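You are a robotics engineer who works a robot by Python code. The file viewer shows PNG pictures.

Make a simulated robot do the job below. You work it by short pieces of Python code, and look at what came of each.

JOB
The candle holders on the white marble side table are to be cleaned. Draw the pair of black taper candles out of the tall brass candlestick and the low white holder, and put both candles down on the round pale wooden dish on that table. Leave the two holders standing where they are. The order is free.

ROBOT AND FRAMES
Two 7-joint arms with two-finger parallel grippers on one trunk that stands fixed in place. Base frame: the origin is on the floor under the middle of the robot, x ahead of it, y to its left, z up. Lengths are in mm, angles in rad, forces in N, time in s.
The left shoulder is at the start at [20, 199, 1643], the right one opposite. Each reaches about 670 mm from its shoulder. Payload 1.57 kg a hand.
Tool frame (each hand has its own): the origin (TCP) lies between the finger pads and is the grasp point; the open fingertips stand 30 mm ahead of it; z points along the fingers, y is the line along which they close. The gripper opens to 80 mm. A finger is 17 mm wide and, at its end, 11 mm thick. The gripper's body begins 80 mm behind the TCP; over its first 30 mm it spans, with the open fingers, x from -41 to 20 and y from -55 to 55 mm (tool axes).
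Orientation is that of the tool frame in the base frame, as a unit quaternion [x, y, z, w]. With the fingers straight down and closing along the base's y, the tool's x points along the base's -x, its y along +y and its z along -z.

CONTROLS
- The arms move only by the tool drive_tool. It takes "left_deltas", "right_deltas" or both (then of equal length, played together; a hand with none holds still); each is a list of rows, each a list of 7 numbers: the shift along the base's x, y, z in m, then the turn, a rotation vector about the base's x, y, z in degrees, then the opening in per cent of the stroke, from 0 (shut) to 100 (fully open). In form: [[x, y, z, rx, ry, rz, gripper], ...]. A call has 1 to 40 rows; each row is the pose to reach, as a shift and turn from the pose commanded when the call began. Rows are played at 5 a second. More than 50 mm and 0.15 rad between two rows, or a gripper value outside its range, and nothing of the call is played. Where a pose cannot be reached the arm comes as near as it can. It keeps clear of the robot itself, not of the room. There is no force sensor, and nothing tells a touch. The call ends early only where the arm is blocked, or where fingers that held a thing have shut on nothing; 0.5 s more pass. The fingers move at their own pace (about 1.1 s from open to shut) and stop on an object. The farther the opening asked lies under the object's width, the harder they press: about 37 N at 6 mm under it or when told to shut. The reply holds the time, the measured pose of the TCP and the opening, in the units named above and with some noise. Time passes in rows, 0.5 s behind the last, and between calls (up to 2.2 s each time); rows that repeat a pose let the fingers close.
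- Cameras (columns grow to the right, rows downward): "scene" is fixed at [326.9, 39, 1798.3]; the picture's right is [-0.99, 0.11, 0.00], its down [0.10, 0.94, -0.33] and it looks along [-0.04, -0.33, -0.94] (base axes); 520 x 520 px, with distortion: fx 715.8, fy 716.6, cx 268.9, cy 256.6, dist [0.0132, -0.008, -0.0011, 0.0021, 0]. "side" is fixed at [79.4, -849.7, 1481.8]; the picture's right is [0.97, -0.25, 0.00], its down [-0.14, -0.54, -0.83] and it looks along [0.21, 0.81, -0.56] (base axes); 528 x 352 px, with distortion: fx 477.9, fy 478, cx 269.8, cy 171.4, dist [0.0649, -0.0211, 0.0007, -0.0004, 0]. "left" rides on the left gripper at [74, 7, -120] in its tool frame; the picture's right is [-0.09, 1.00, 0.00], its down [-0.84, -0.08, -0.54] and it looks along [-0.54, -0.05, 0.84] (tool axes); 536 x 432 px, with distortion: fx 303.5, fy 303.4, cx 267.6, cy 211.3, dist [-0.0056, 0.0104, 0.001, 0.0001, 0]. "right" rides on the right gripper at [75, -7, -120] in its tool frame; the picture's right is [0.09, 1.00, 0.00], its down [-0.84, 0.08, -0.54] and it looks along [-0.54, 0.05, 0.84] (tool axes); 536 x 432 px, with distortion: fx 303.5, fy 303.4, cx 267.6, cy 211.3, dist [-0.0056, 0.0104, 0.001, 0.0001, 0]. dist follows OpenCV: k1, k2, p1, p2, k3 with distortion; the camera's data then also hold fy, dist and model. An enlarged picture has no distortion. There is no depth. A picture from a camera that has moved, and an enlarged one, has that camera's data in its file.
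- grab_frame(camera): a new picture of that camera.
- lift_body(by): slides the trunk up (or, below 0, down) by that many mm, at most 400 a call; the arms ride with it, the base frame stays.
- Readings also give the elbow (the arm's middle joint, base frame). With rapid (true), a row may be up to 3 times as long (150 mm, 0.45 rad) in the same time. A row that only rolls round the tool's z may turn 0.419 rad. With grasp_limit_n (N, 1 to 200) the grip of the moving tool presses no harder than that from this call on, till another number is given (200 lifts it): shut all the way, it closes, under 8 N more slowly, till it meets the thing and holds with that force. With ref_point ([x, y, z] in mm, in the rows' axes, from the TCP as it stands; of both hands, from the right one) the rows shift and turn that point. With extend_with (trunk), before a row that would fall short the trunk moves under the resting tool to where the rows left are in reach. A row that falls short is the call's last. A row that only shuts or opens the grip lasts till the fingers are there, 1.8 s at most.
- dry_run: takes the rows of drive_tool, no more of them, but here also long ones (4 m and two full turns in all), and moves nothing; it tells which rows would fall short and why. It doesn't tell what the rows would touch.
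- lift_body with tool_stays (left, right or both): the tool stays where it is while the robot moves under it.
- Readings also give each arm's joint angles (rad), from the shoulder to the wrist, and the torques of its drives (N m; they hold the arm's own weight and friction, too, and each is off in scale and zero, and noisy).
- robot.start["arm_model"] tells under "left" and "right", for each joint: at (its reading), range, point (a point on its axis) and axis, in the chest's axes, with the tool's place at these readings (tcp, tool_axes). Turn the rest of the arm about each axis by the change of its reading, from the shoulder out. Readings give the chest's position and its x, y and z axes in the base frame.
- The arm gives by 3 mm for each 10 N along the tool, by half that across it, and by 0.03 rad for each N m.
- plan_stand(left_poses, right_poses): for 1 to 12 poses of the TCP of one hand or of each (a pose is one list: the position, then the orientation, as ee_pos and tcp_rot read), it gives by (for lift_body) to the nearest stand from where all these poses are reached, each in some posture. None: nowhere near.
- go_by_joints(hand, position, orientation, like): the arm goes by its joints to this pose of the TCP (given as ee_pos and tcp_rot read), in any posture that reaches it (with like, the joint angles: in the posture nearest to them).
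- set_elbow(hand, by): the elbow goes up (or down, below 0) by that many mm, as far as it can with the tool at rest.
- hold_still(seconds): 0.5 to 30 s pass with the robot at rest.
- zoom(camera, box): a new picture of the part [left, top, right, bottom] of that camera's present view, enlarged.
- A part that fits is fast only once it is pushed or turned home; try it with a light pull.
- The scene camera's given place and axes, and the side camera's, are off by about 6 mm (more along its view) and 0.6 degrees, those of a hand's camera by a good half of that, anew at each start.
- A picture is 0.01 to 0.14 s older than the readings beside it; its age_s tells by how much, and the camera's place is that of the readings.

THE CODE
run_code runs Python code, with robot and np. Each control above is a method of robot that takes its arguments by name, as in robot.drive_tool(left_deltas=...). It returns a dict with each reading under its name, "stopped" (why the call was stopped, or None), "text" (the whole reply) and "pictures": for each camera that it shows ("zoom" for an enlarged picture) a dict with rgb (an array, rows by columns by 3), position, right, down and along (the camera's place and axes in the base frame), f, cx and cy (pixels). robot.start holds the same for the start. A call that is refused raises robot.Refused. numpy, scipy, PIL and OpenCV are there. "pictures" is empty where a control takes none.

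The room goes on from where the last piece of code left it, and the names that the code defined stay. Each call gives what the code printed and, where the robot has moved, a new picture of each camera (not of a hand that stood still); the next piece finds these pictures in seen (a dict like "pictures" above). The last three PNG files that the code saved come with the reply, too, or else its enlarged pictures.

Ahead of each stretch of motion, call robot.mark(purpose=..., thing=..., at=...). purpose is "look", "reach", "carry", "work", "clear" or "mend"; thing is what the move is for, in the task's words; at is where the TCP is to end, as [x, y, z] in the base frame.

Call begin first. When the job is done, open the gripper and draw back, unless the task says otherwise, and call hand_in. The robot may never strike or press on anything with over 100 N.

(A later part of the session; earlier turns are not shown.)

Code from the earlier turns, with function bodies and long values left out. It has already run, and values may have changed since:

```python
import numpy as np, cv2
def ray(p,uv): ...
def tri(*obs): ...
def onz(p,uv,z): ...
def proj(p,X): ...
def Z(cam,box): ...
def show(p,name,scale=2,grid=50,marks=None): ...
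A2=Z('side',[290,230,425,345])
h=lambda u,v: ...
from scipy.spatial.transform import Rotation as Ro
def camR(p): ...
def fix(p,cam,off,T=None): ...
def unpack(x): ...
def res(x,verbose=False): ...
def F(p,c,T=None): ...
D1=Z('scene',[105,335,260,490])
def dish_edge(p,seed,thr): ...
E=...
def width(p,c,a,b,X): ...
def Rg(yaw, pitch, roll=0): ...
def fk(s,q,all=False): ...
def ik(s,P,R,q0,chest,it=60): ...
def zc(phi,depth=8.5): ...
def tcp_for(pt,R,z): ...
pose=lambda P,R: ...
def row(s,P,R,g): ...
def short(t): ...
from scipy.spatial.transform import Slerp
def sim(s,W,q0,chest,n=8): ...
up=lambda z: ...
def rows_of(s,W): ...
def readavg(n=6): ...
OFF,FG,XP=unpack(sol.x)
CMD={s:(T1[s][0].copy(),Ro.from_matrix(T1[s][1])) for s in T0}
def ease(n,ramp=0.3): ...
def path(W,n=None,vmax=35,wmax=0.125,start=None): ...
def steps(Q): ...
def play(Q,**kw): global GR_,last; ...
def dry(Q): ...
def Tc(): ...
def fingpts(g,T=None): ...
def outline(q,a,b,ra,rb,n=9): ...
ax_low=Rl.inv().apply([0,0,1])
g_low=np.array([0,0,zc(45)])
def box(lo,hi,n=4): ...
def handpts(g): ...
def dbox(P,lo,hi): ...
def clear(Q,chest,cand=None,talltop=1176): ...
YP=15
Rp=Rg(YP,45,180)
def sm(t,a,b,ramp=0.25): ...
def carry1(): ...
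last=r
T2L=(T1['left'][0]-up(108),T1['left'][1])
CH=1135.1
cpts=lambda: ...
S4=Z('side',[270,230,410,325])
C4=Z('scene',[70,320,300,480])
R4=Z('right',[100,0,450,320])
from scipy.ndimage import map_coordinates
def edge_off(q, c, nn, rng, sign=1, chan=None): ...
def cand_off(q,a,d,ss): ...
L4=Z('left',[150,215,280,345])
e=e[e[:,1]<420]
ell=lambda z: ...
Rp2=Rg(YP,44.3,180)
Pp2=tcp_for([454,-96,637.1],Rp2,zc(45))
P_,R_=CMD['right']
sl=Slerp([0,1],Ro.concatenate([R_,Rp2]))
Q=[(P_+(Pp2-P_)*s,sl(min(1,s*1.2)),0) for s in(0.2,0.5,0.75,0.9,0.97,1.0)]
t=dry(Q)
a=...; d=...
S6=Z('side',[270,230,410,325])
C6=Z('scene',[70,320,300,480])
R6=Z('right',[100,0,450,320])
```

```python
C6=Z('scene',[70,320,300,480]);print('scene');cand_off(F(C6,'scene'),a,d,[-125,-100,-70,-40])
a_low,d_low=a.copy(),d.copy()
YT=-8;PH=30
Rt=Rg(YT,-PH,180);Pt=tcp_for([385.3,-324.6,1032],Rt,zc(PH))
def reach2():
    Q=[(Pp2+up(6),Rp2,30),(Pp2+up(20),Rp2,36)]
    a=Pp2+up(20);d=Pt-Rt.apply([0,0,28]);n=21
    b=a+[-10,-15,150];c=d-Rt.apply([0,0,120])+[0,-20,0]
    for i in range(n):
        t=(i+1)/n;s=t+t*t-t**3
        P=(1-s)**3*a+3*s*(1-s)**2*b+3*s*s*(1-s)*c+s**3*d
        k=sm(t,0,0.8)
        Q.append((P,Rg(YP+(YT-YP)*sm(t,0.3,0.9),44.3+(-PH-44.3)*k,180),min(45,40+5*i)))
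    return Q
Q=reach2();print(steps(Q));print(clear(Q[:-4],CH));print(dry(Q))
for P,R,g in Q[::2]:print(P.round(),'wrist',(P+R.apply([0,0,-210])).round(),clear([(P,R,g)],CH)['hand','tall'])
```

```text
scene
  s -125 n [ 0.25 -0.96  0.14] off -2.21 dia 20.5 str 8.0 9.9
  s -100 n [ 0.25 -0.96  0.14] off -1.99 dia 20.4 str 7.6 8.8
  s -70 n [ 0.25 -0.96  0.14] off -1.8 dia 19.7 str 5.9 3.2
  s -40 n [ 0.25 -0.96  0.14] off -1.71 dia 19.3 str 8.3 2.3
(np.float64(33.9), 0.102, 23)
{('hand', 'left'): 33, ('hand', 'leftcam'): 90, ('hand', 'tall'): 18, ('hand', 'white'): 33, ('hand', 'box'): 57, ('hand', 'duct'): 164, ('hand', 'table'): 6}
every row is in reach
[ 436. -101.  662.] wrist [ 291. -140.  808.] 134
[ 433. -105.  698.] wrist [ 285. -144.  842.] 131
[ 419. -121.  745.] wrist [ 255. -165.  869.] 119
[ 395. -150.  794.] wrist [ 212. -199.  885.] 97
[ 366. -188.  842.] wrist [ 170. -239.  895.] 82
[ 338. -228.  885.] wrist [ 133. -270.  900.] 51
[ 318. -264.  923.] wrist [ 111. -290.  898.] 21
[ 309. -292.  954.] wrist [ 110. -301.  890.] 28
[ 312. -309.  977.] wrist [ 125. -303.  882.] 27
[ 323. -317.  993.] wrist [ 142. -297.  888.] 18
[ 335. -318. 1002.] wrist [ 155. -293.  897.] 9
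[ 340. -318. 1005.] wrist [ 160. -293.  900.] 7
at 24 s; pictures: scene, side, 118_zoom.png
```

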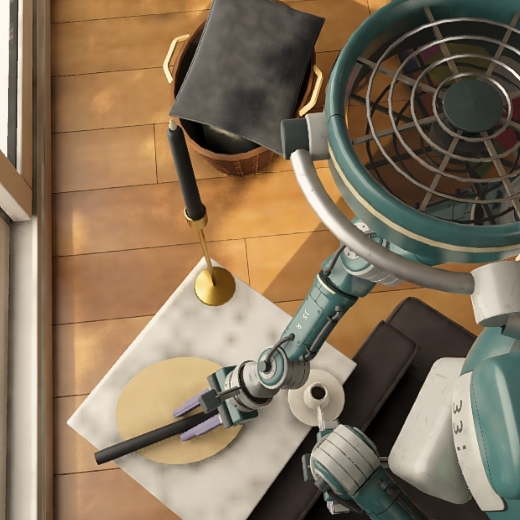

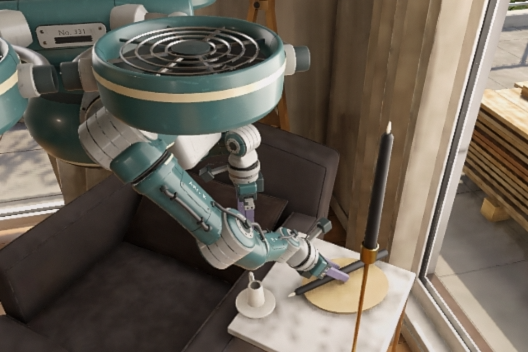

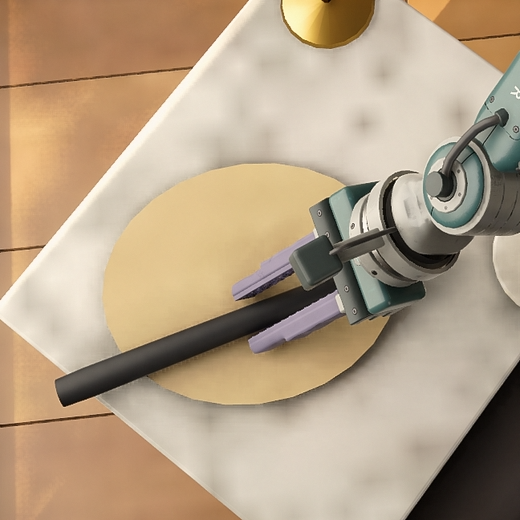

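```python
def reach2():
    Q=[(Pp2+up(5),Rp2,32),(Pp2+up(20),Rp2,38)]
    a=Pp2+up(20);d=Pt-Rt.apply([0,0,28]);n=21
    b=a+[-15,-10,150];c=d-Rt.apply([0,0,120])+[-10,-15,10]
    for i in range(n):
        t=(i+1)/n;s=t+t*t-t**3
        P=(1-s)**3*a+3*s*(1-s)**2*b+3*s*s*(1-s)*c+s**3*d
        k=sm(t,0,0.8)
        Q.append((P,Rg(YP+(YT-YP)*sm(t,0.3,0.9),44.3+(-PH-44.3)*k,180),45))
    return Q
Q=reach2();print(steps(Q));print(clear(Q[:-6],CH));t=dry(Q);print(t)
if 'every row' in t:
    robot.mark(purpose='reach',thing='black taper candle in the tall brass candlestick',at=Pt.round().tolist())
    play(Q)
    R7=Z('right',[130,0,400,320]);C7=Z('scene',[150,105,280,235]);S7=Z('side',[300,115,430,275])
    for p,c,T,f in((R7,'right',Tc(),'a1.png'),(C7,'scene',None,'a2.png'),(S7,'side',None,'a3.png')):
        q=F(p,c,T);show(p,f,marks=proj(q,fingpts(last['right_gripper_width'])+outline(q,XP['tsock'],XP['ttop'],10.5,8.4)))
    print(fk('right',last['right_joint angles'])[0]+up(CH))
```

```text
(np.float64(34.4), 0.102, 23)
{('hand', 'left'): 33, ('hand', 'leftcam'): 90, ('hand', 'tall'): 27, ('hand', 'white'): 32, ('hand', 'box'): 54, ('hand', 'duct'): 169, ('hand', 'table'): 5}
every row is in reach
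t: 29.5
left_ee_pos: [241.3, -1.6, 775.4]
left_tcp_rot: [0.0, 1.0, 0.0, -0.001]
left_gripper_width: 80.1
left_joint angles: [0.286, -0.091, -0.815, 1.754, 0.161, -2.012, 0.88]
left_joint torques: [4.51, -3.19, 0.81, 2.65, 0.02, 0.01, -0.01]
left_elbow: [104.4, 158.5, 913.6]
right_ee_pos: [340.8, -318.1, 1005.2]
right_tcp_rot: [0.498, -0.033, 0.865, 0.057]
right_gripper_width: 44.8
right_joint angles: [0.059, 1.25, -1.012, 2.018, -1.566, -1.487, -0.798]
right_joint torques: [3.03, 4.78, 2.6, 2.2, -0.58, -0.68, -0.06]
right_elbow: [38.8, -416.9, 1037.2]
right joints allow a turn about the tool's z of: [3.665, -2.094]
trunk travel left (down, up): [-510.0, 730.0]
chest position: [-0.6, 0.4, 1135.6]
chest axes: [[1.0, 0.0, 0.0], [0.0, 1.0, 0.0], [0.0, 0.0, 1.0]]
stopped None | cmd [ 339.8 -318.2 1005.5] err [ 1.   0.1 -0.3] rot err deg [-0.   -0.14  0.45]
[ 339.74157938 -318.66158553 1004.99982784]
at 29 s; pictures: scene, right, side, a1.png, a2.png, a3.png
```

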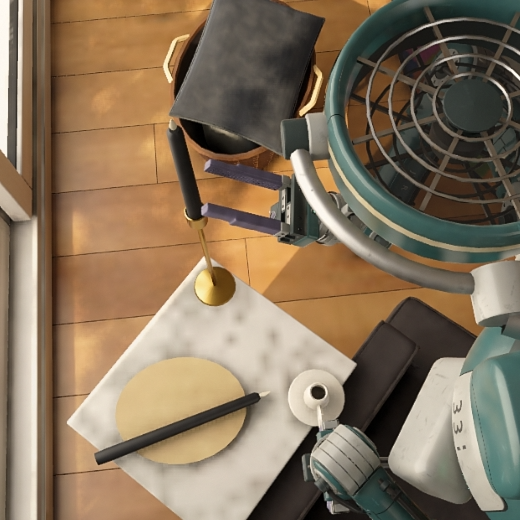

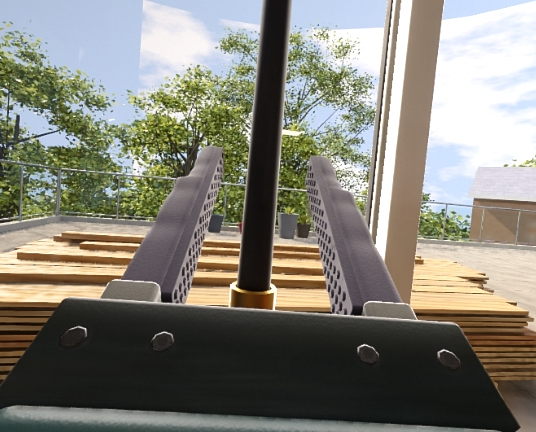

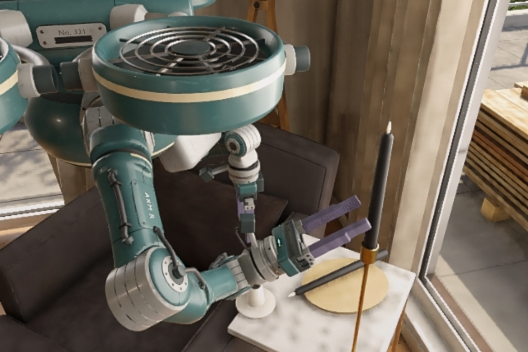

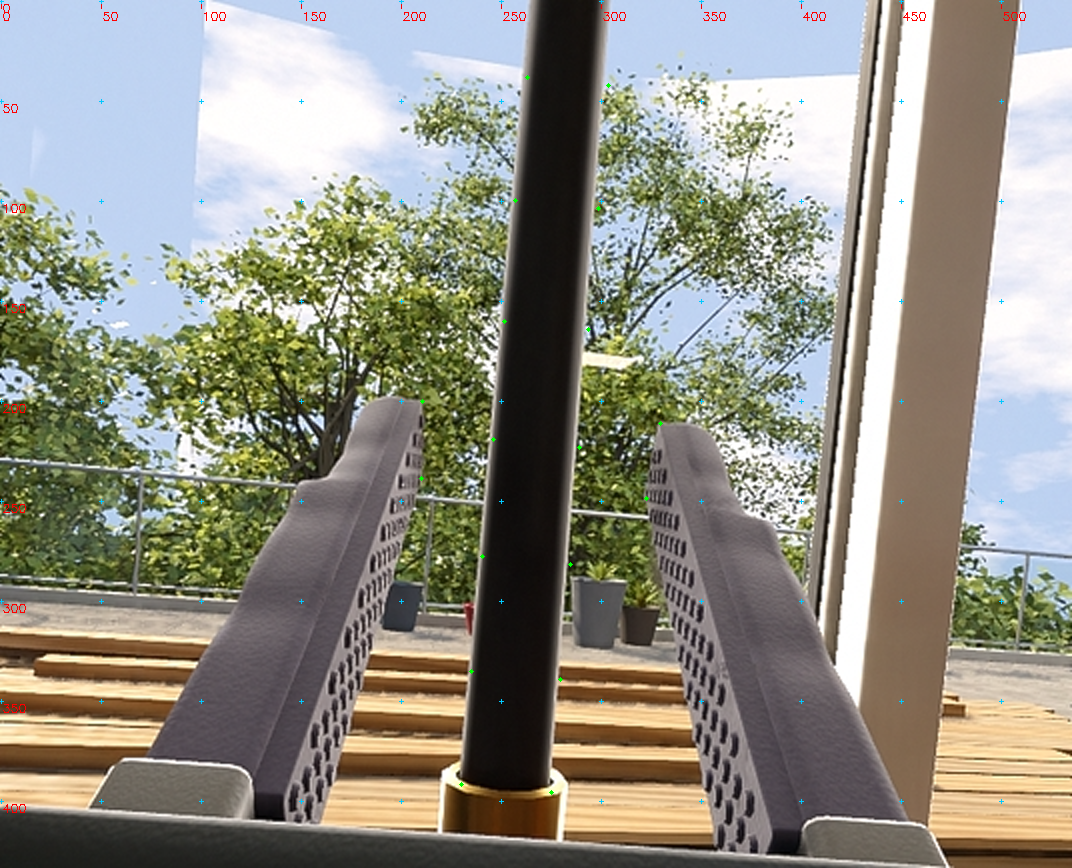

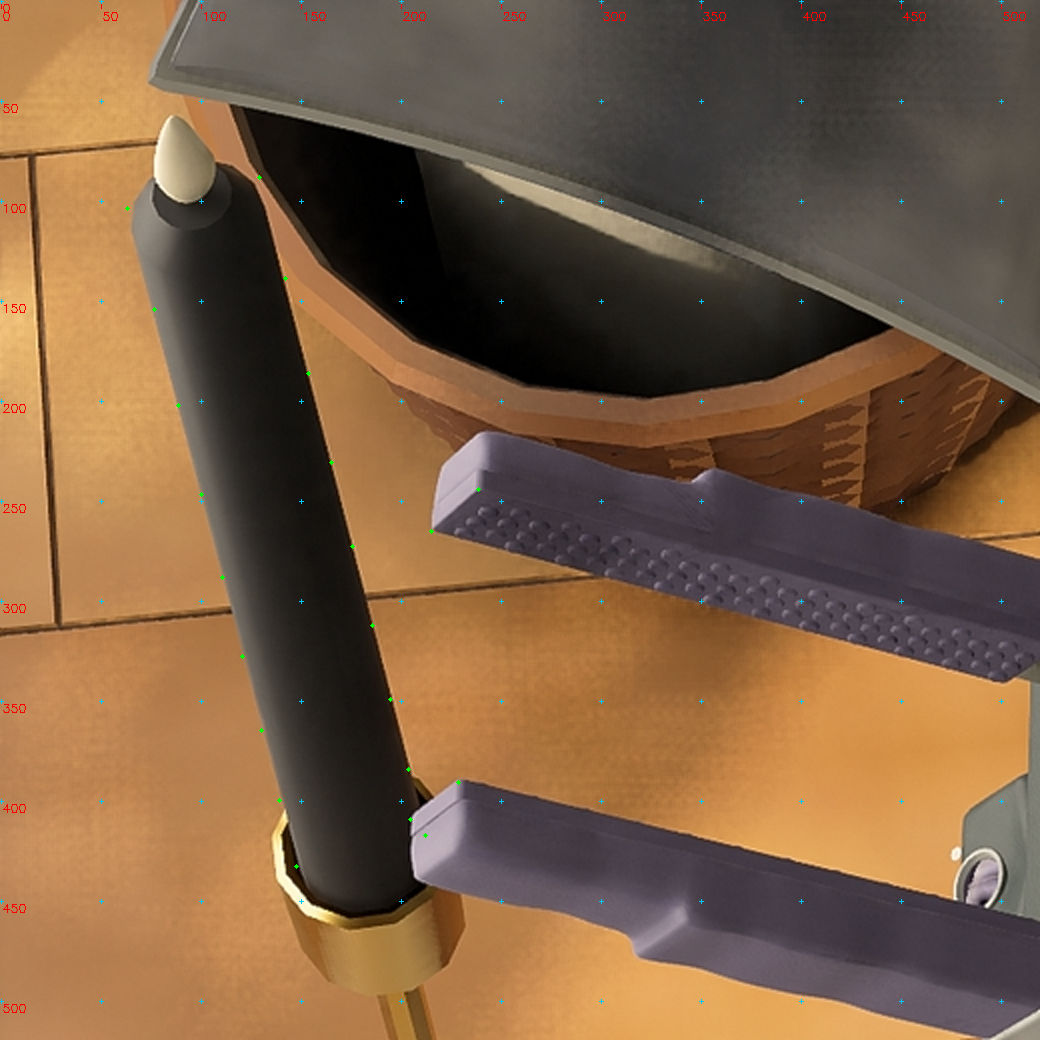

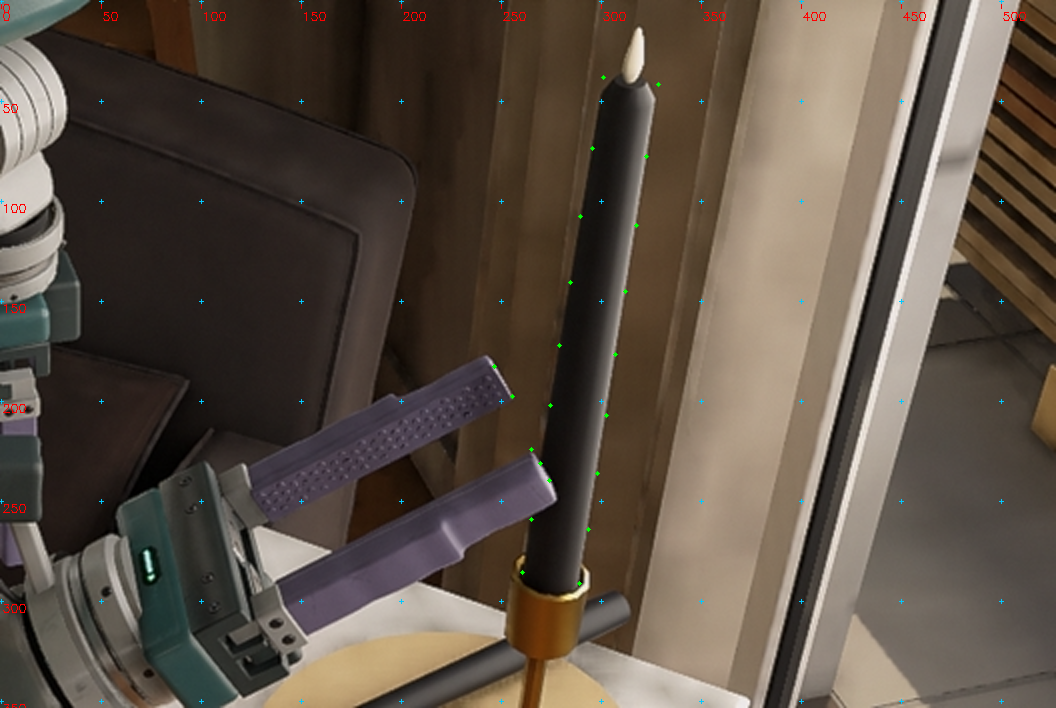

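```python
Pt2=Pt+Rt.apply([0,-0.6,-0.2])
robot.mark(purpose='reach',thing='black taper candle in the tall brass candlestick',at=Pt2.round().tolist())
play(path([(Pt2,Rt,45)],n=5)+[(Pt2,Rt,0)],grasp_limit_n=18)
R7=Z('right',[130,0,400,320]);C7=Z('scene',[100,100,320,320]);S7=Z('side',[300,115,430,275])
for p,c,T,f in((R7,'right',Tc(),'a1.png'),(C7,'scene',None,'a2.png'),(S7,'side',None,'a3.png')):
    q=F(p,c,T);show(p,f,marks=proj(q,fingpts(last['right_gripper_width'])+outline(q,XP['tsock'],XP['ttop'],10.5,8.4)+[XP['tbase']]))
```

```text
t: 32.4
left_ee_pos: [241.3, -1.6, 775.4]
left_tcp_rot: [0.0, 1.0, 0.0, -0.001]
left_gripper_width: 80.1
left_joint angles: [0.286, -0.091, -0.815, 1.754, 0.161, -2.012, 0.88]
left_joint torques: [4.47, -3.3, 0.52, 2.77, 0.02, 0.02, -0.04]
left_elbow: [104.4, 158.5, 913.6]
right_ee_pos: [365.4, -320.4, 1017.4]
right_tcp_rot: [0.498, -0.035, 0.864, 0.061]
right_gripper_width: 18.2
right_joint angles: [0.127, 1.236, -0.969, 2.007, -1.503, -1.4, -0.819]
right_joint torques: [3.85, 5.09, 3.17, 1.84, -0.5, -0.59, -0.03]
right_elbow: [42.7, -418.7, 1041.2]
right joints allow a turn about the tool's z of: [3.84, -2.094]
trunk travel left (down, up): [-510.0, 730.0]
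chest position: [-0.6, 0.4, 1135.6]
chest axes: [[1.0, 0.0, 0.0], [0.0, 1.0, 0.0], [0.0, 0.0, 1.0]]
stopped None | cmd [ 363.7 -321.  1019.4] err [ 1.7  0.6 -2. ] rot err deg [-0.03 -0.08 -0.07]
at 32 s; pictures: scene, right, side, a1.png, a2.png, a3.png
```

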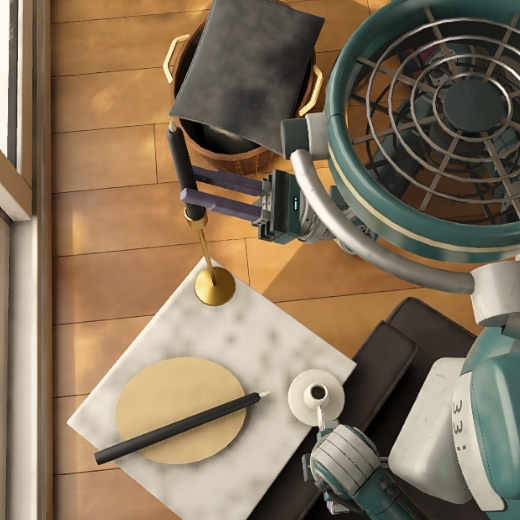

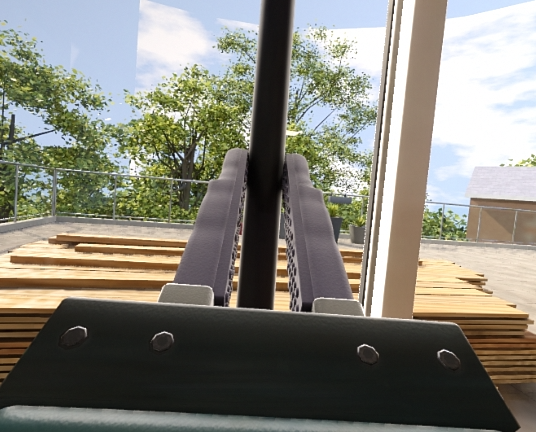

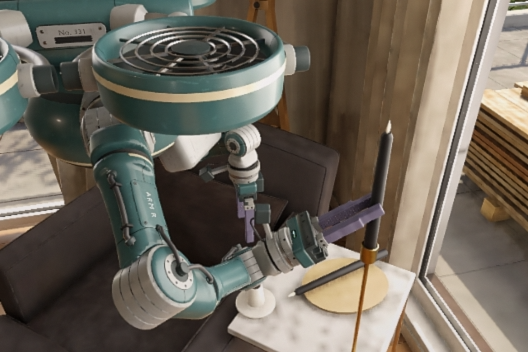

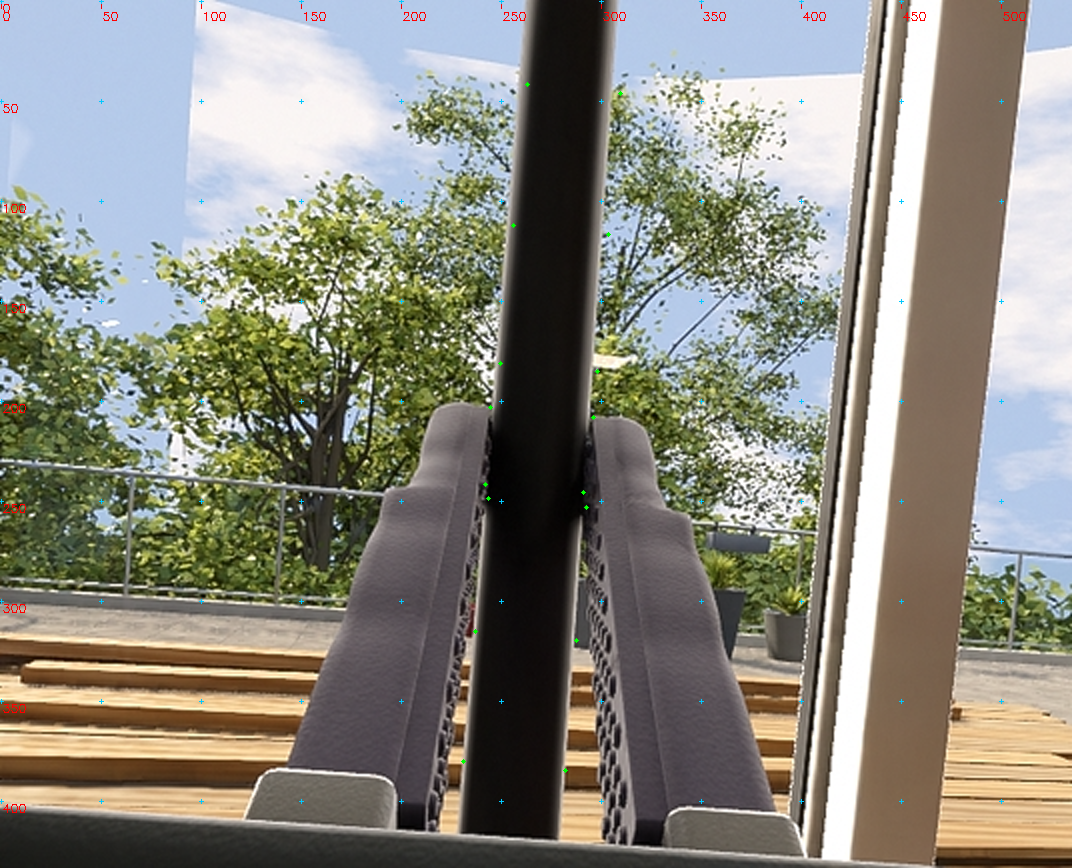

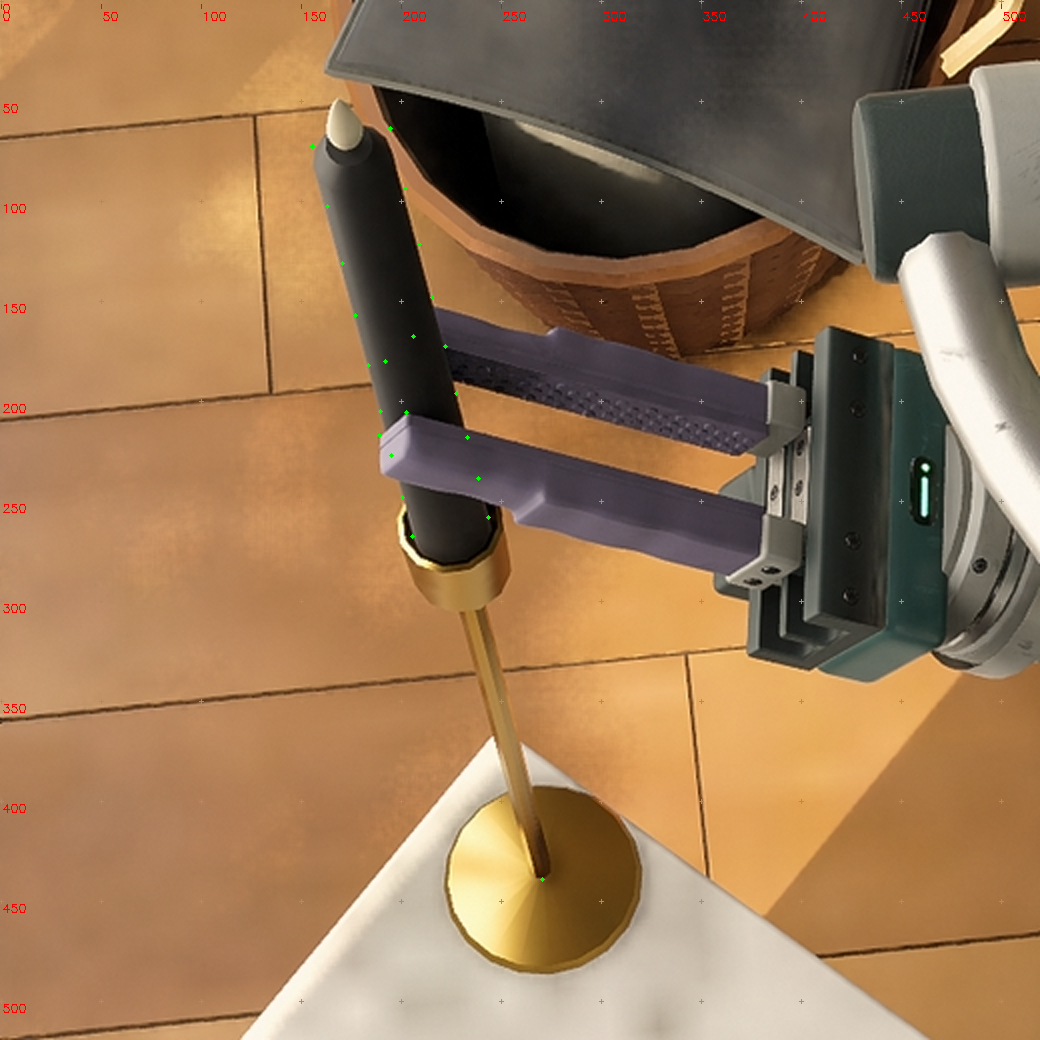

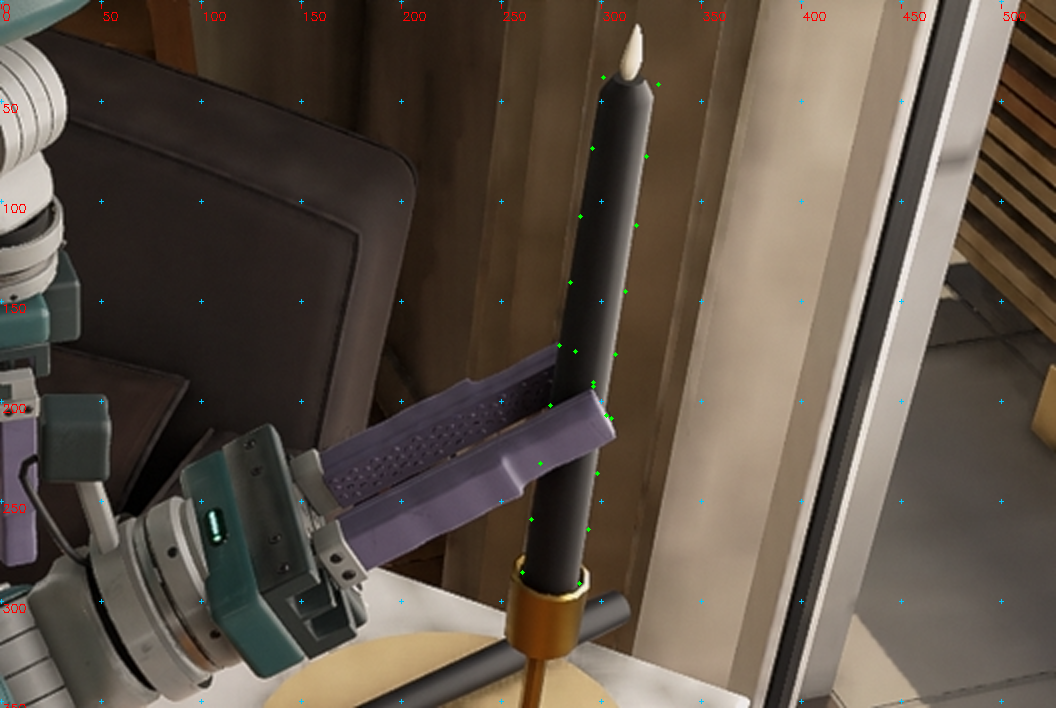

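```python
robot.mark(purpose='work',thing='black taper candle in the tall brass candlestick',at=(Pt2+up(50)).round().tolist())
play(path([(Pt2+up(14),Rt,0)],n=4))
C7=Z('scene',[100,100,320,320]);S7=Z('side',[300,100,430,275])
for p,c,T,f in((C7,'scene',None,'a2.png'),(S7,'side',None,'a3.png')):
    q=F(p,c,T);show(p,f,marks=proj(q,[XP['tsock'],XP['ttop']+up(14),XP['tbase']]))
ax_t=Rt.inv().apply([0,0,1]);g_t=np.array([0,0,zc(PH)])
cand_t=np.array([g_t+s*ax_t for s in np.linspace(-117,143,21)])
Rq=Rg(YP,60.5,180);Pq=tcp_for([452,-149,637.3],Rq,zc(PH))
def carry2():
    Q=[(Pt2+up(z),Rt,0) for z in(19,29,42,52)]
    a=Pt2+up(52);d=Pq+up(20);n=24
    b=a+[20,170,25];c=d+[0,0,330]
    e=ease(n,0.3)
    for i in range(n):
        t=(i+1)/n;s=0.5*e[i]+0.5*(t+t*t-t**3)
        P=(1-s)**3*a+3*s*(1-s)**2*b+3*s*s*(1-s)*c+s**3*d
        Q.append((P,Rg(YT+(YP-YT)*sm(t,0.04,0.55),-PH+(60.5+PH)*sm(t,0.15,0.95),180),0))
    return Q
Q=carry2();print(steps(Q));print(clear(Q[3:],CH,cand_t,talltop=945));print(dry(Q))
for P,R,g in Q[::2]:print(P.round(),'tip',(P+R.apply(cand_t[-1])).round(),'butt',(P+R.apply(cand_t[0])).round(),'wrist',(P+R.apply([0,0,-210])).round())
```

```text
t: 33.5
left_ee_pos: [241.3, -1.6, 775.4]
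left_tcp_rot: [0.0, 1.0, 0.0, -0.001]
left_gripper_width: 80.1
left_joint angles: [0.286, -0.091, -0.815, 1.754, 0.161, -2.012, 0.88]
left_joint torques: [4.54, -3.1, 0.72, 2.68, 0.02, 0.01, -0.03]
left_elbow: [104.4, 158.5, 913.6]
right_ee_pos: [364.5, -319.9, 1033.6]
right_tcp_rot: [0.499, -0.036, 0.864, 0.061]
right_gripper_width: 18.2
right_joint angles: [0.131, 1.279, -0.949, 2.066, -1.464, -1.395, -0.846]
right_joint torques: [4.39, 5.55, 3.35, 1.93, -0.62, -0.6, -0.02]
right_elbow: [44.9, -420.6, 1051.7]
right joints allow a turn about the tool's z of: [3.84, -2.094]
trunk travel left (down, up): [-510.0, 730.0]
chest position: [-0.6, 0.4, 1135.6]
chest axes: [[1.0, 0.0, 0.0], [0.0, 1.0, 0.0], [0.0, 0.0, 1.0]]
stopped None | cmd [ 363.7 -321.  1033.4] err [0.8 1.1 0.2] rot err deg [ 0.08  0.01 -0.12]
(np.float64(33.6), 0.108, 28)
{('hand', 'left'): 81, ('hand', 'leftcam'): 141, ('hand', 'tall'): 72, ('hand', 'white'): 78, ('hand', 'box'): 79, ('hand', 'duct'): 69, ('hand', 'table'): 21, ('candle', 'left'): 134, ('candle', 'leftcam'): 215, ('candle', 'tall'): 22, ('candle', 'white'): 59, ('candle', 'box'): 198, ('candle', 'duct'): 85, ('candle', 'table'): 28}
every row is in reach
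[ 364. -321. 1038.] tip [ 385. -324. 1194.] butt [ 385. -324.  934.] wrist [ 184. -296.  933.]
[ 364. -321. 1061.] tip [ 385. -324. 1217.] butt [ 385. -324.  957.] wrist [ 184. -296.  956.]
[ 365. -309. 1073.] tip [ 387. -312. 1229.] butt [ 387. -312.  969.] wrist [ 185. -283.  968.]
[ 370. -277. 1075.] tip [ 392. -279. 1231.] butt [ 392. -279.  971.] wrist [ 189. -259.  970.]
[ 378. -242. 1073.] tip [ 405. -243. 1228.] butt [ 397. -243.  968.] wrist [ 193. -238.  974.]
[ 388. -211. 1061.] tip [ 436. -209. 1211.] butt [ 392. -211.  955.] wrist [ 192. -223.  989.]
[ 399. -188. 1039.] tip [ 475. -177. 1176.] butt [ 382. -190.  933.] wrist [ 194. -216. 1006.]
[ 410. -172. 1005.] tip [ 510. -150. 1124.] butt [ 373. -180.  905.] wrist [ 205. -217. 1014.]
[ 420. -162.  960.] tip [ 540. -130. 1057.] butt [ 365. -176.  870.] wrist [ 224. -214. 1011.]
[ 429. -156.  905.] tip [ 564. -119.  975.] butt [ 357. -175.  828.] wrist [ 246. -205.  996.]
[ 435. -153.  841.] tip [ 581. -114.  882.] butt [ 350. -176.  781.] wrist [ 273. -197.  968.]
[ 438. -152.  775.] tip [ 590. -112.  784.] butt [ 344. -178.  733.] wrist [ 304. -188.  932.]
[ 440. -152.  717.] tip [ 591. -112.  702.] butt [ 340. -179.  691.] wrist [ 331. -181.  895.]
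[ 440. -152.  684.] tip [ 590. -112.  661.] butt [ 339. -179.  663.] wrist [ 340. -179.  866.]
at 34 s; pictures: scene, right, side, a2.png, a3.png
```

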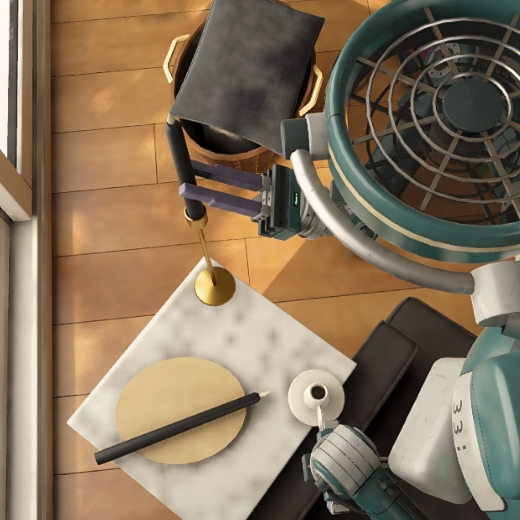

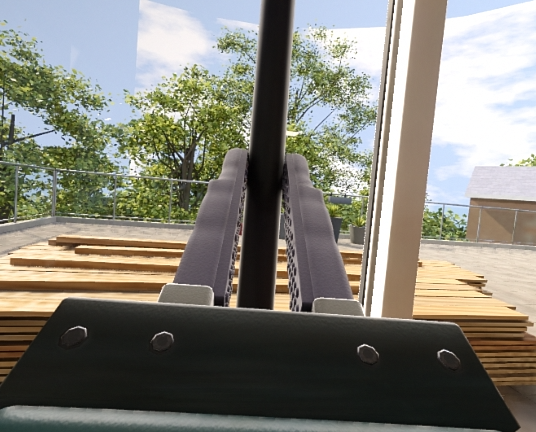

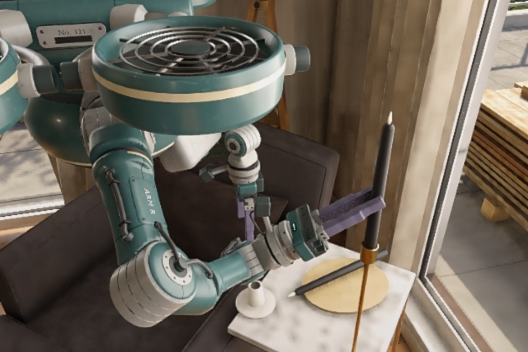

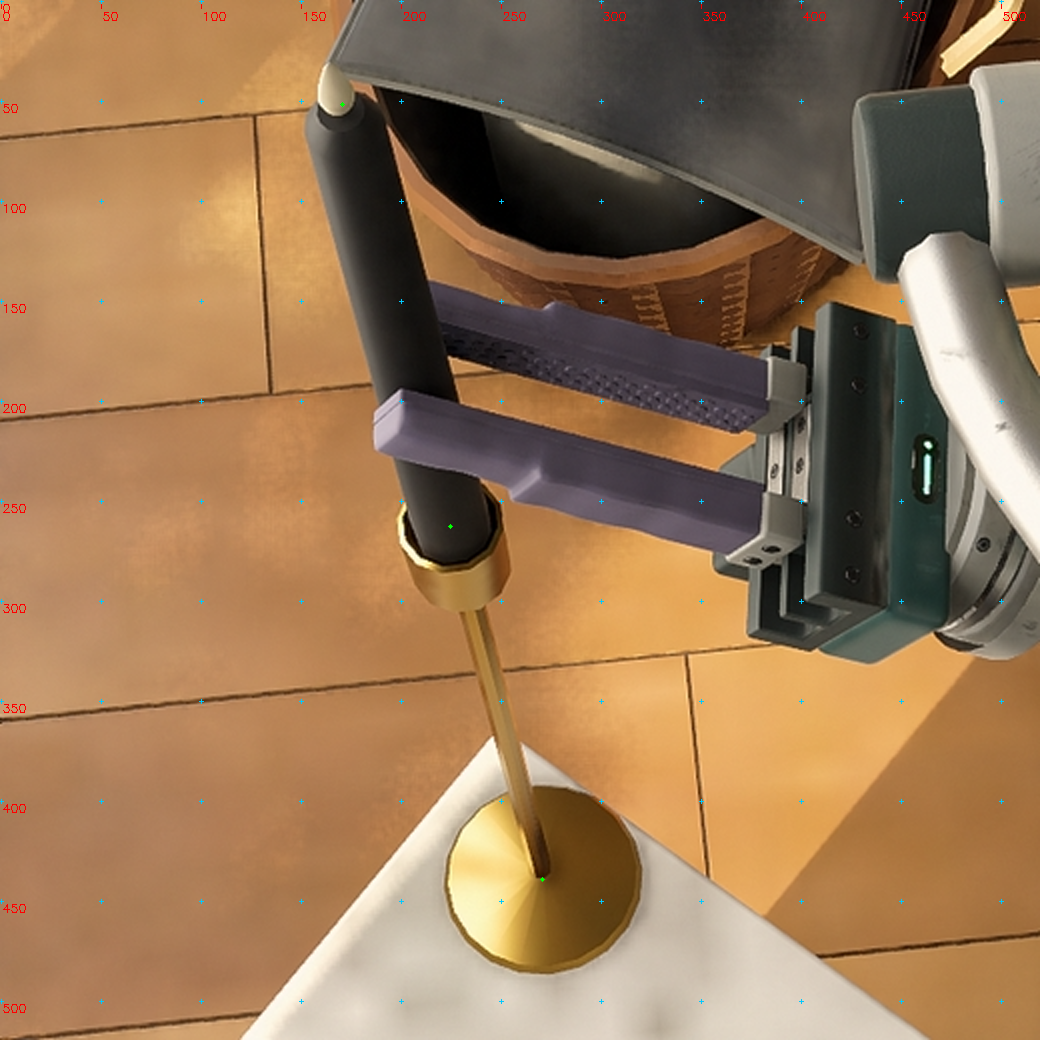

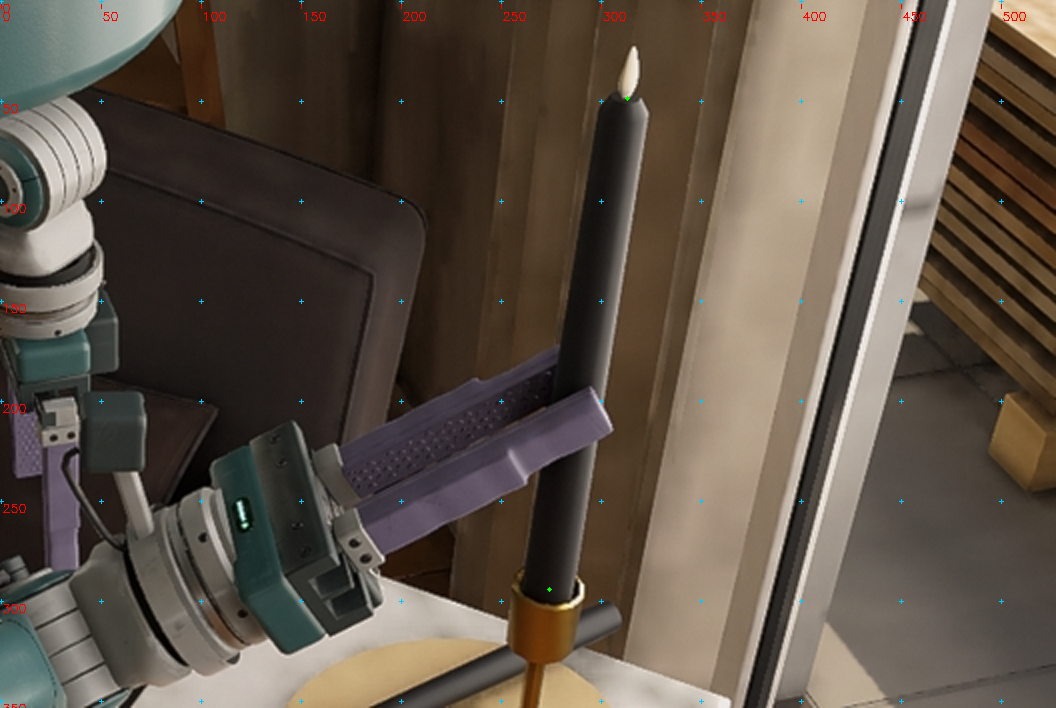

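```python
robot.mark(purpose='carry',thing='black taper candle from the tall brass candlestick',at=Pq.round().tolist())
play(Q)
S8=Z('side',[270,230,410,325]);C8=Z('scene',[70,320,300,480]);R8=Z('right',[100,0,450,320])
a=CMD['right'][0]+Rq.apply(g_t);d=Rq.apply(ax_t);print(a,d)
print('side');cand_off(F(S8,'side'),a,d,[-100,-80,-55,-40,50,70,90,105])
print('scene');cand_off(F(C8,'scene'),a,d,[30,50,70,90,105])
for p,c,T,f in((S8,'side',None,'a1.png'),(C8,'scene',None,'a2.png')):
    q=F(p,c,T);show(p,f,marks=proj(q,fingpts(last['right_gripper_width'])+[a+s*d for s in(-113,-60,0,60,124,143)]))
```

```text
t: 39.5
left_ee_pos: [241.2, -1.6, 775.4]
left_tcp_rot: [0.0, 1.0, 0.0, -0.001]
left_gripper_width: 80.1
left_joint angles: [0.284, -0.091, -0.815, 1.754, 0.161, -2.011, 0.88]
left_joint torques: [4.24, -3.03, 0.77, 2.85, 0.04, 0.02, -0.04]
left_elbow: [104.4, 158.5, 913.6]
right_ee_pos: [440.1, -151.4, 677.6]
right_tcp_rot: [0.958, 0.128, 0.255, -0.034]
right_gripper_width: 18.2
right_joint angles: [0.824, 0.469, -1.501, 1.08, 0.668, -0.602, -2.398]
right_joint torques: [8.28, 0.58, 2.89, 1.56, -0.21, 0.37, 0.01]
right_elbow: [188.6, -279.1, 985.7]
right joints allow a turn about the tool's z of: [5.236, -1.571]
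trunk travel left (down, up): [-510.0, 730.0]
chest position: [-0.7, 0.4, 1135.7]
chest axes: [[1.0, 0.0, -0.0001], [0.0, 1.0, 0.0], [0.0001, 0.0, 1.0]]
stopped None | cmd [ 440.1 -152.2  679.1] err [ 0.   0.8 -1.5] rot err deg [ 0.07 -0.3   0.22]
[ 452.  -149.   657.3] [ 0.96588905  0.25880919 -0.00872654]
side
  s -100 n [-0.21  0.79  0.58] off -1.14 dia 19.6 str 5.4 2.3
  s -80 n [-0.21  0.79  0.58] off -1.17 dia 20.2 str 5.3 2.2
  s -55 n [-0.21  0.79  0.58] off -0.91 dia 19.6 str 6.1 2.4
  s -40 n [-0.21  0.79  0.58] off -0.84 dia 19.4 str 6.3 1.8
  s 50 n [-0.21  0.79  0.58] off 2.57 dia 23.3 str 1.1 4.0
  s 70 n [-0.21  0.79  0.58] off -0.07 dia 17.3 str 7.0 3.4
  s 90 n [-0.21  0.79  0.58] off 0.02 dia 17.0 str 5.7 3.5
  s 105 n [-0.21  0.79  0.58] off 0.09 dia 16.8 str 6.6 8.3
scene
  s 30 n [-0.26  0.95 -0.18] off 1.37 dia 18.2 str 7.1 6.7
  s 50 n [-0.26  0.95 -0.18] off 1.56 dia 18.0 str 7.5 9.2
  s 70 n [-0.26  0.95 -0.18] off 1.68 dia 17.5 str 7.7 8.1
  s 90 n [-0.26  0.95 -0.18] off 1.83 dia 17.1 str 7.6 8.4
  s 105 n [-0.26  0.95 -0.18] off 1.9 dia 16.8 str 7.1 9.1
at 40 s; pictures: scene, right, side, a1.png, a2.png
```

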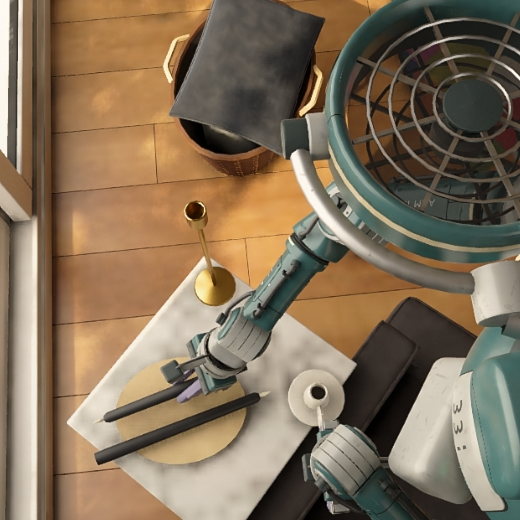

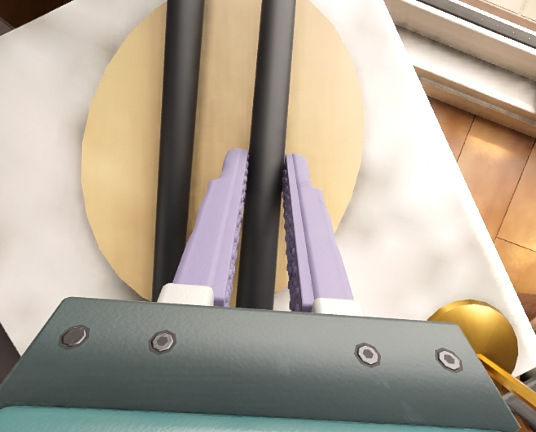

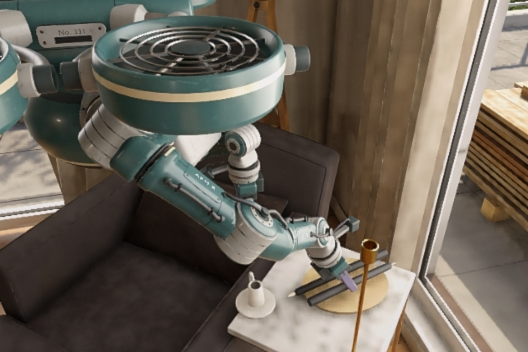

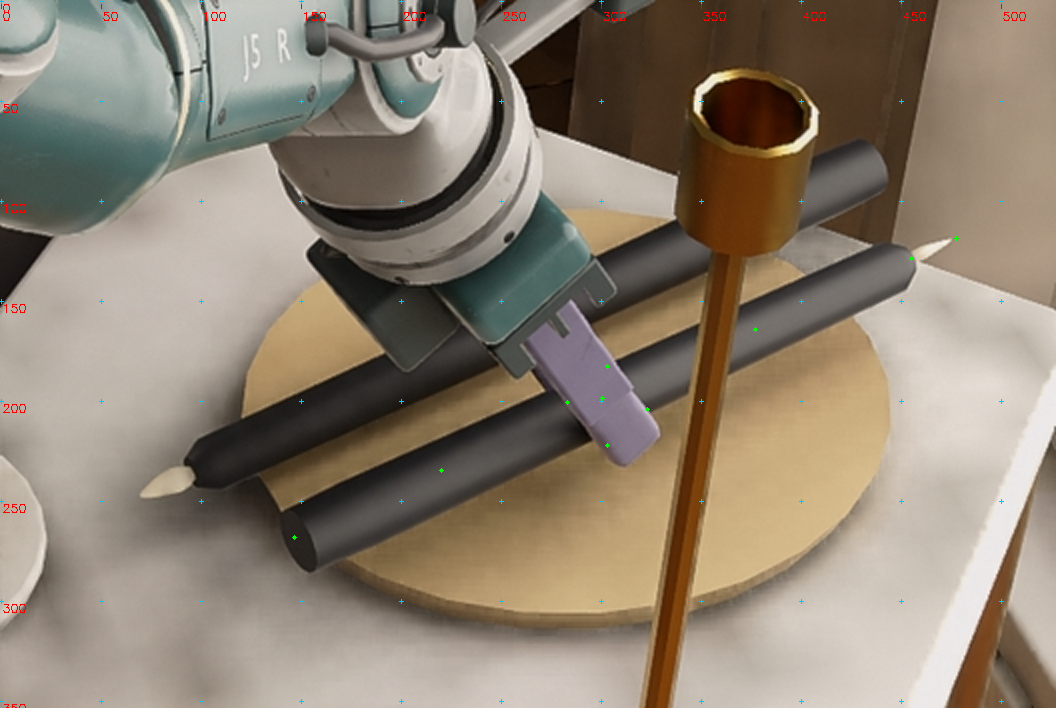

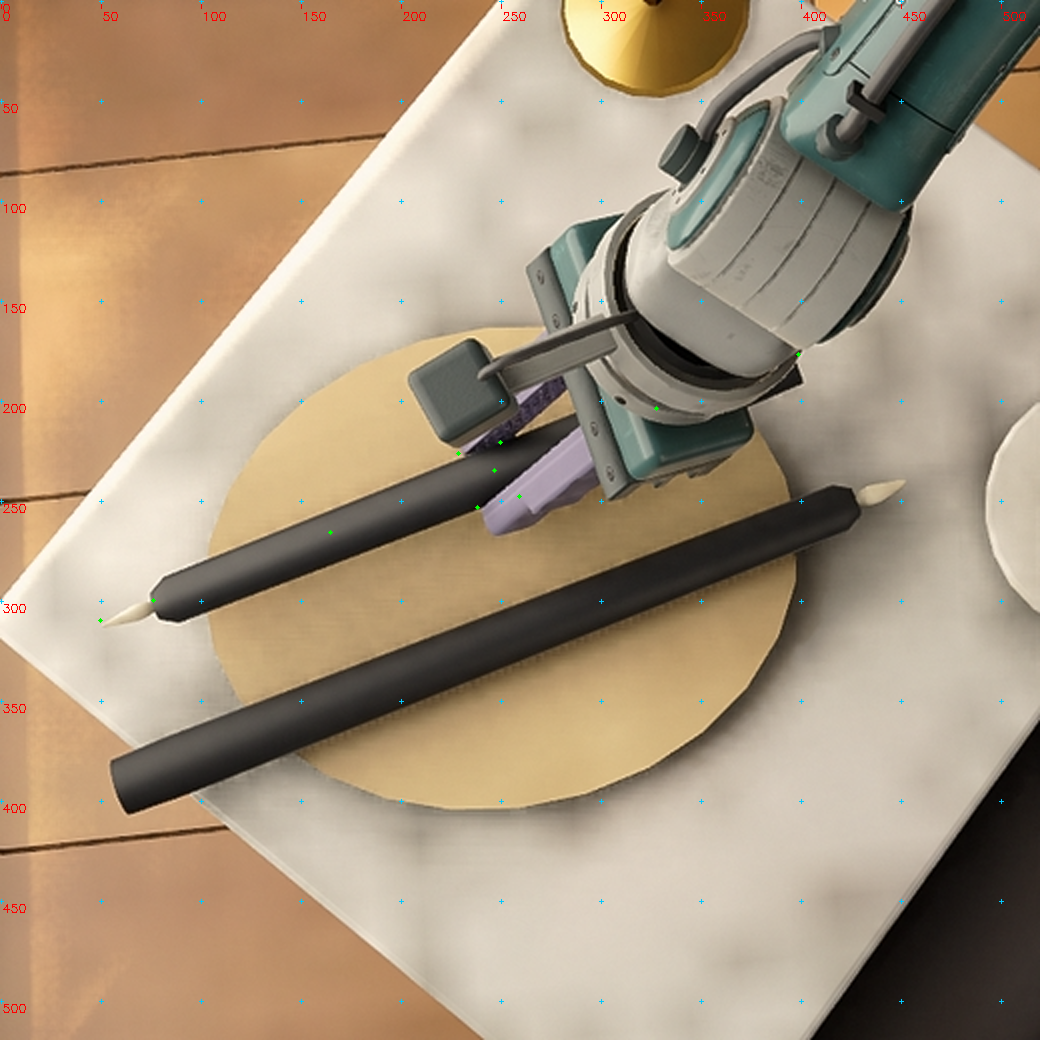

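```python
P_=CMD['right'][0].copy();Pq2=P_-up(17.3)
Q=[(P_+(Pq2-P_)*s,Rq,0) for s in(0.2,0.5,0.75,0.9,0.97,1.0)]
t=dry(Q);print(t)
if 'every row' in t:
    robot.mark(purpose='carry',thing='black taper candle from the tall brass candlestick',at=Pq2.round().tolist())
    play(Q)
    a=Pq2+Rq.apply(g_t)
    S8=Z('side',[270,230,410,325]);C8=Z('scene',[70,320,300,480])
    print('side');cand_off(F(S8,'side'),a,d,[-80,-55,-40,70,90,105])
    print('scene');cand_off(F(C8,'scene'),a,d,[30,50,70,90,105])
    if last['stopped'] is None:
        robot.mark(purpose='clear',thing='black taper candle from the tall brass candlestick',at=Pq2.round().tolist())
        play([(Pq2,Rq,27)])
    S8=Z('side',[270,230,410,325]);C8=Z('scene',[70,320,300,480]);R8=Z('right',[100,0,450,320])
    print('side');cand_off(F(S8,'side'),a,d,[-80,-55,-40,70,90,105])
    print('scene');cand_off(F(C8,'scene'),a,d,[30,50,70,90,105])
    show(S8,'a1.png');show(R8,'a2.png')
```

```text
every row is in reach
t: 40.9
left_ee_pos: [241.2, -1.5, 775.3]
left_tcp_rot: [0.0, 1.0, 0.0, -0.001]
left_gripper_width: 80.1
left_joint angles: [0.284, -0.091, -0.815, 1.754, 0.161, -2.011, 0.88]
left_joint torques: [4.39, -3.26, 0.84, 2.85, 0.02, 0.03, -0.02]
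left_elbow: [104.4, 158.5, 913.6]
right_ee_pos: [439.8, -153.4, 661.5]
right_tcp_rot: [0.958, 0.128, 0.255, -0.034]
right_gripper_width: 18.2
right_joint angles: [0.805, 0.414, -1.511, 0.956, 0.693, -0.531, -2.436]
right_joint torques: [8.55, 0.09, 2.41, 0.99, -0.08, 0.45, -0.06]
right_elbow: [187.1, -272.4, 974.9]
right joints allow a turn about the tool's z of: [5.411, -1.571]
trunk travel left (down, up): [-510.0, 730.0]
chest position: [-0.7, 0.4, 1135.7]
chest axes: [[1.0, 0.0, -0.0001], [0.0, 1.0, 0.0], [0.0001, 0.0, 1.0]]
stopped None | cmd [ 440.1 -152.2  661.8] err [-0.3 -1.2 -0.3] rot err deg [ 0.07 -0.3   0.22]
side
  s -80 n [-0.21  0.8   0.57] off -0.4 dia 20.0 str 4.6 1.5
  s -55 n [-0.21  0.8   0.57] off -0.27 dia 19.6 str 5.2 1.4
  s -40 n [-0.21  0.8   0.57] off -0.14 dia 19.3 str 4.8 1.4
  s 70 n [-0.21  0.8   0.57] off 0.74 dia 16.9 str 7.3 1.9
  s 90 n [-0.21  0.8   0.57] off 0.94 dia 16.5 str 6.8 1.9
  s 105 n [-0.21  0.8   0.57] off 0.68 dia 16.7 str 7.7 2.8
scene
  s 30 n [-0.26  0.95 -0.18] off 1.07 dia 18.2 str 2.9 5.6
  s 50 n [-0.26  0.95 -0.18] off 1.14 dia 17.8 str 3.4 7.5
  s 70 n [-0.26  0.95 -0.18] off 1.24 dia 17.3 str 2.0 7.7
  s 90 n [-0.26  0.95 -0.18] off 1.46 dia 17.0 str 3.5 6.2
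  s 105 n [-0.26  0.95 -0.18] off 1.52 dia 16.8 str 3.2 5.7
t: 41.6
left_ee_pos: [241.3, -1.6, 775.4]
left_tcp_rot: [0.0, 1.0, 0.0, -0.001]
left_gripper_width: 80.1
left_joint angles: [0.284, -0.091, -0.815, 1.754, 0.161, -2.011, 0.878]
left_joint torques: [4.43, -3.31, 0.66, 2.63, 0.01, 0.0, -0.02]
left_elbow: [104.4, 158.5, 913.6]
right_ee_pos: [440.5, -152.8, 661.1]
right_tcp_rot: [0.958, 0.128, 0.255, -0.034]
right_gripper_width: 27.4
right_joint angles: [0.806, 0.408, -1.513, 0.948, 0.702, -0.527, -2.443]
right_joint torques: [8.59, 1.1, 2.59, 1.34, -0.16, 0.3, 0.0]
right_elbow: [185.6, -268.5, 976.2]
right joints allow a turn about the tool's z of: [5.411, -1.571]
trunk travel left (down, up): [-510.0, 730.0]
chest position: [-0.6, 0.4, 1135.7]
chest axes: [[1.0, 0.0, 0.0], [0.0, 1.0, 0.0], [0.0, 0.0, 1.0]]
stopped None | cmd [ 440.1 -152.2  661.8] err [ 0.4 -0.6 -0.7] rot err deg [ 0.07 -0.3   0.22]
side
  s -80 n [-0.21  0.8   0.57] off -1.55 dia 19.9 str 5.3 1.6
  s -55 n [-0.21  0.8   0.57] off -1.55 dia 19.6 str 5.1 1.4
  s -40 n [-0.21  0.8   0.57] off -1.47 dia 19.3 str 4.3 1.5
  s 70 n [-0.21  0.8   0.57] off -0.87 dia 17.0 str 6.2 1.8
  s 90 n [-0.21  0.8   0.57] off -3.32 dia 21.6 str 6.0 1.4
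  s 105 n [-0.21  0.8   0.57] off -0.77 dia 16.5 str 7.7 2.9
scene
  s 30 n [-0.26  0.95 -0.18] off 0.63 dia 18.1 str 2.4 7.6
  s 50 n [-0.26  0.95 -0.18] off 0.84 dia 17.7 str 2.9 6.4
  s 70 n [-0.26  0.95 -0.18] off 0.93 dia 17.5 str 2.9 5.7
  s 90 n [-0.26  0.95 -0.18] off 0.97 dia 16.9 str 3.4 8.0
  s 105 n [-0.26  0.95 -0.18] off 1.04 dia 16.8 str 3.7 6.9
at 42 s; pictures: scene, right, side, a1.png, a2.png
```

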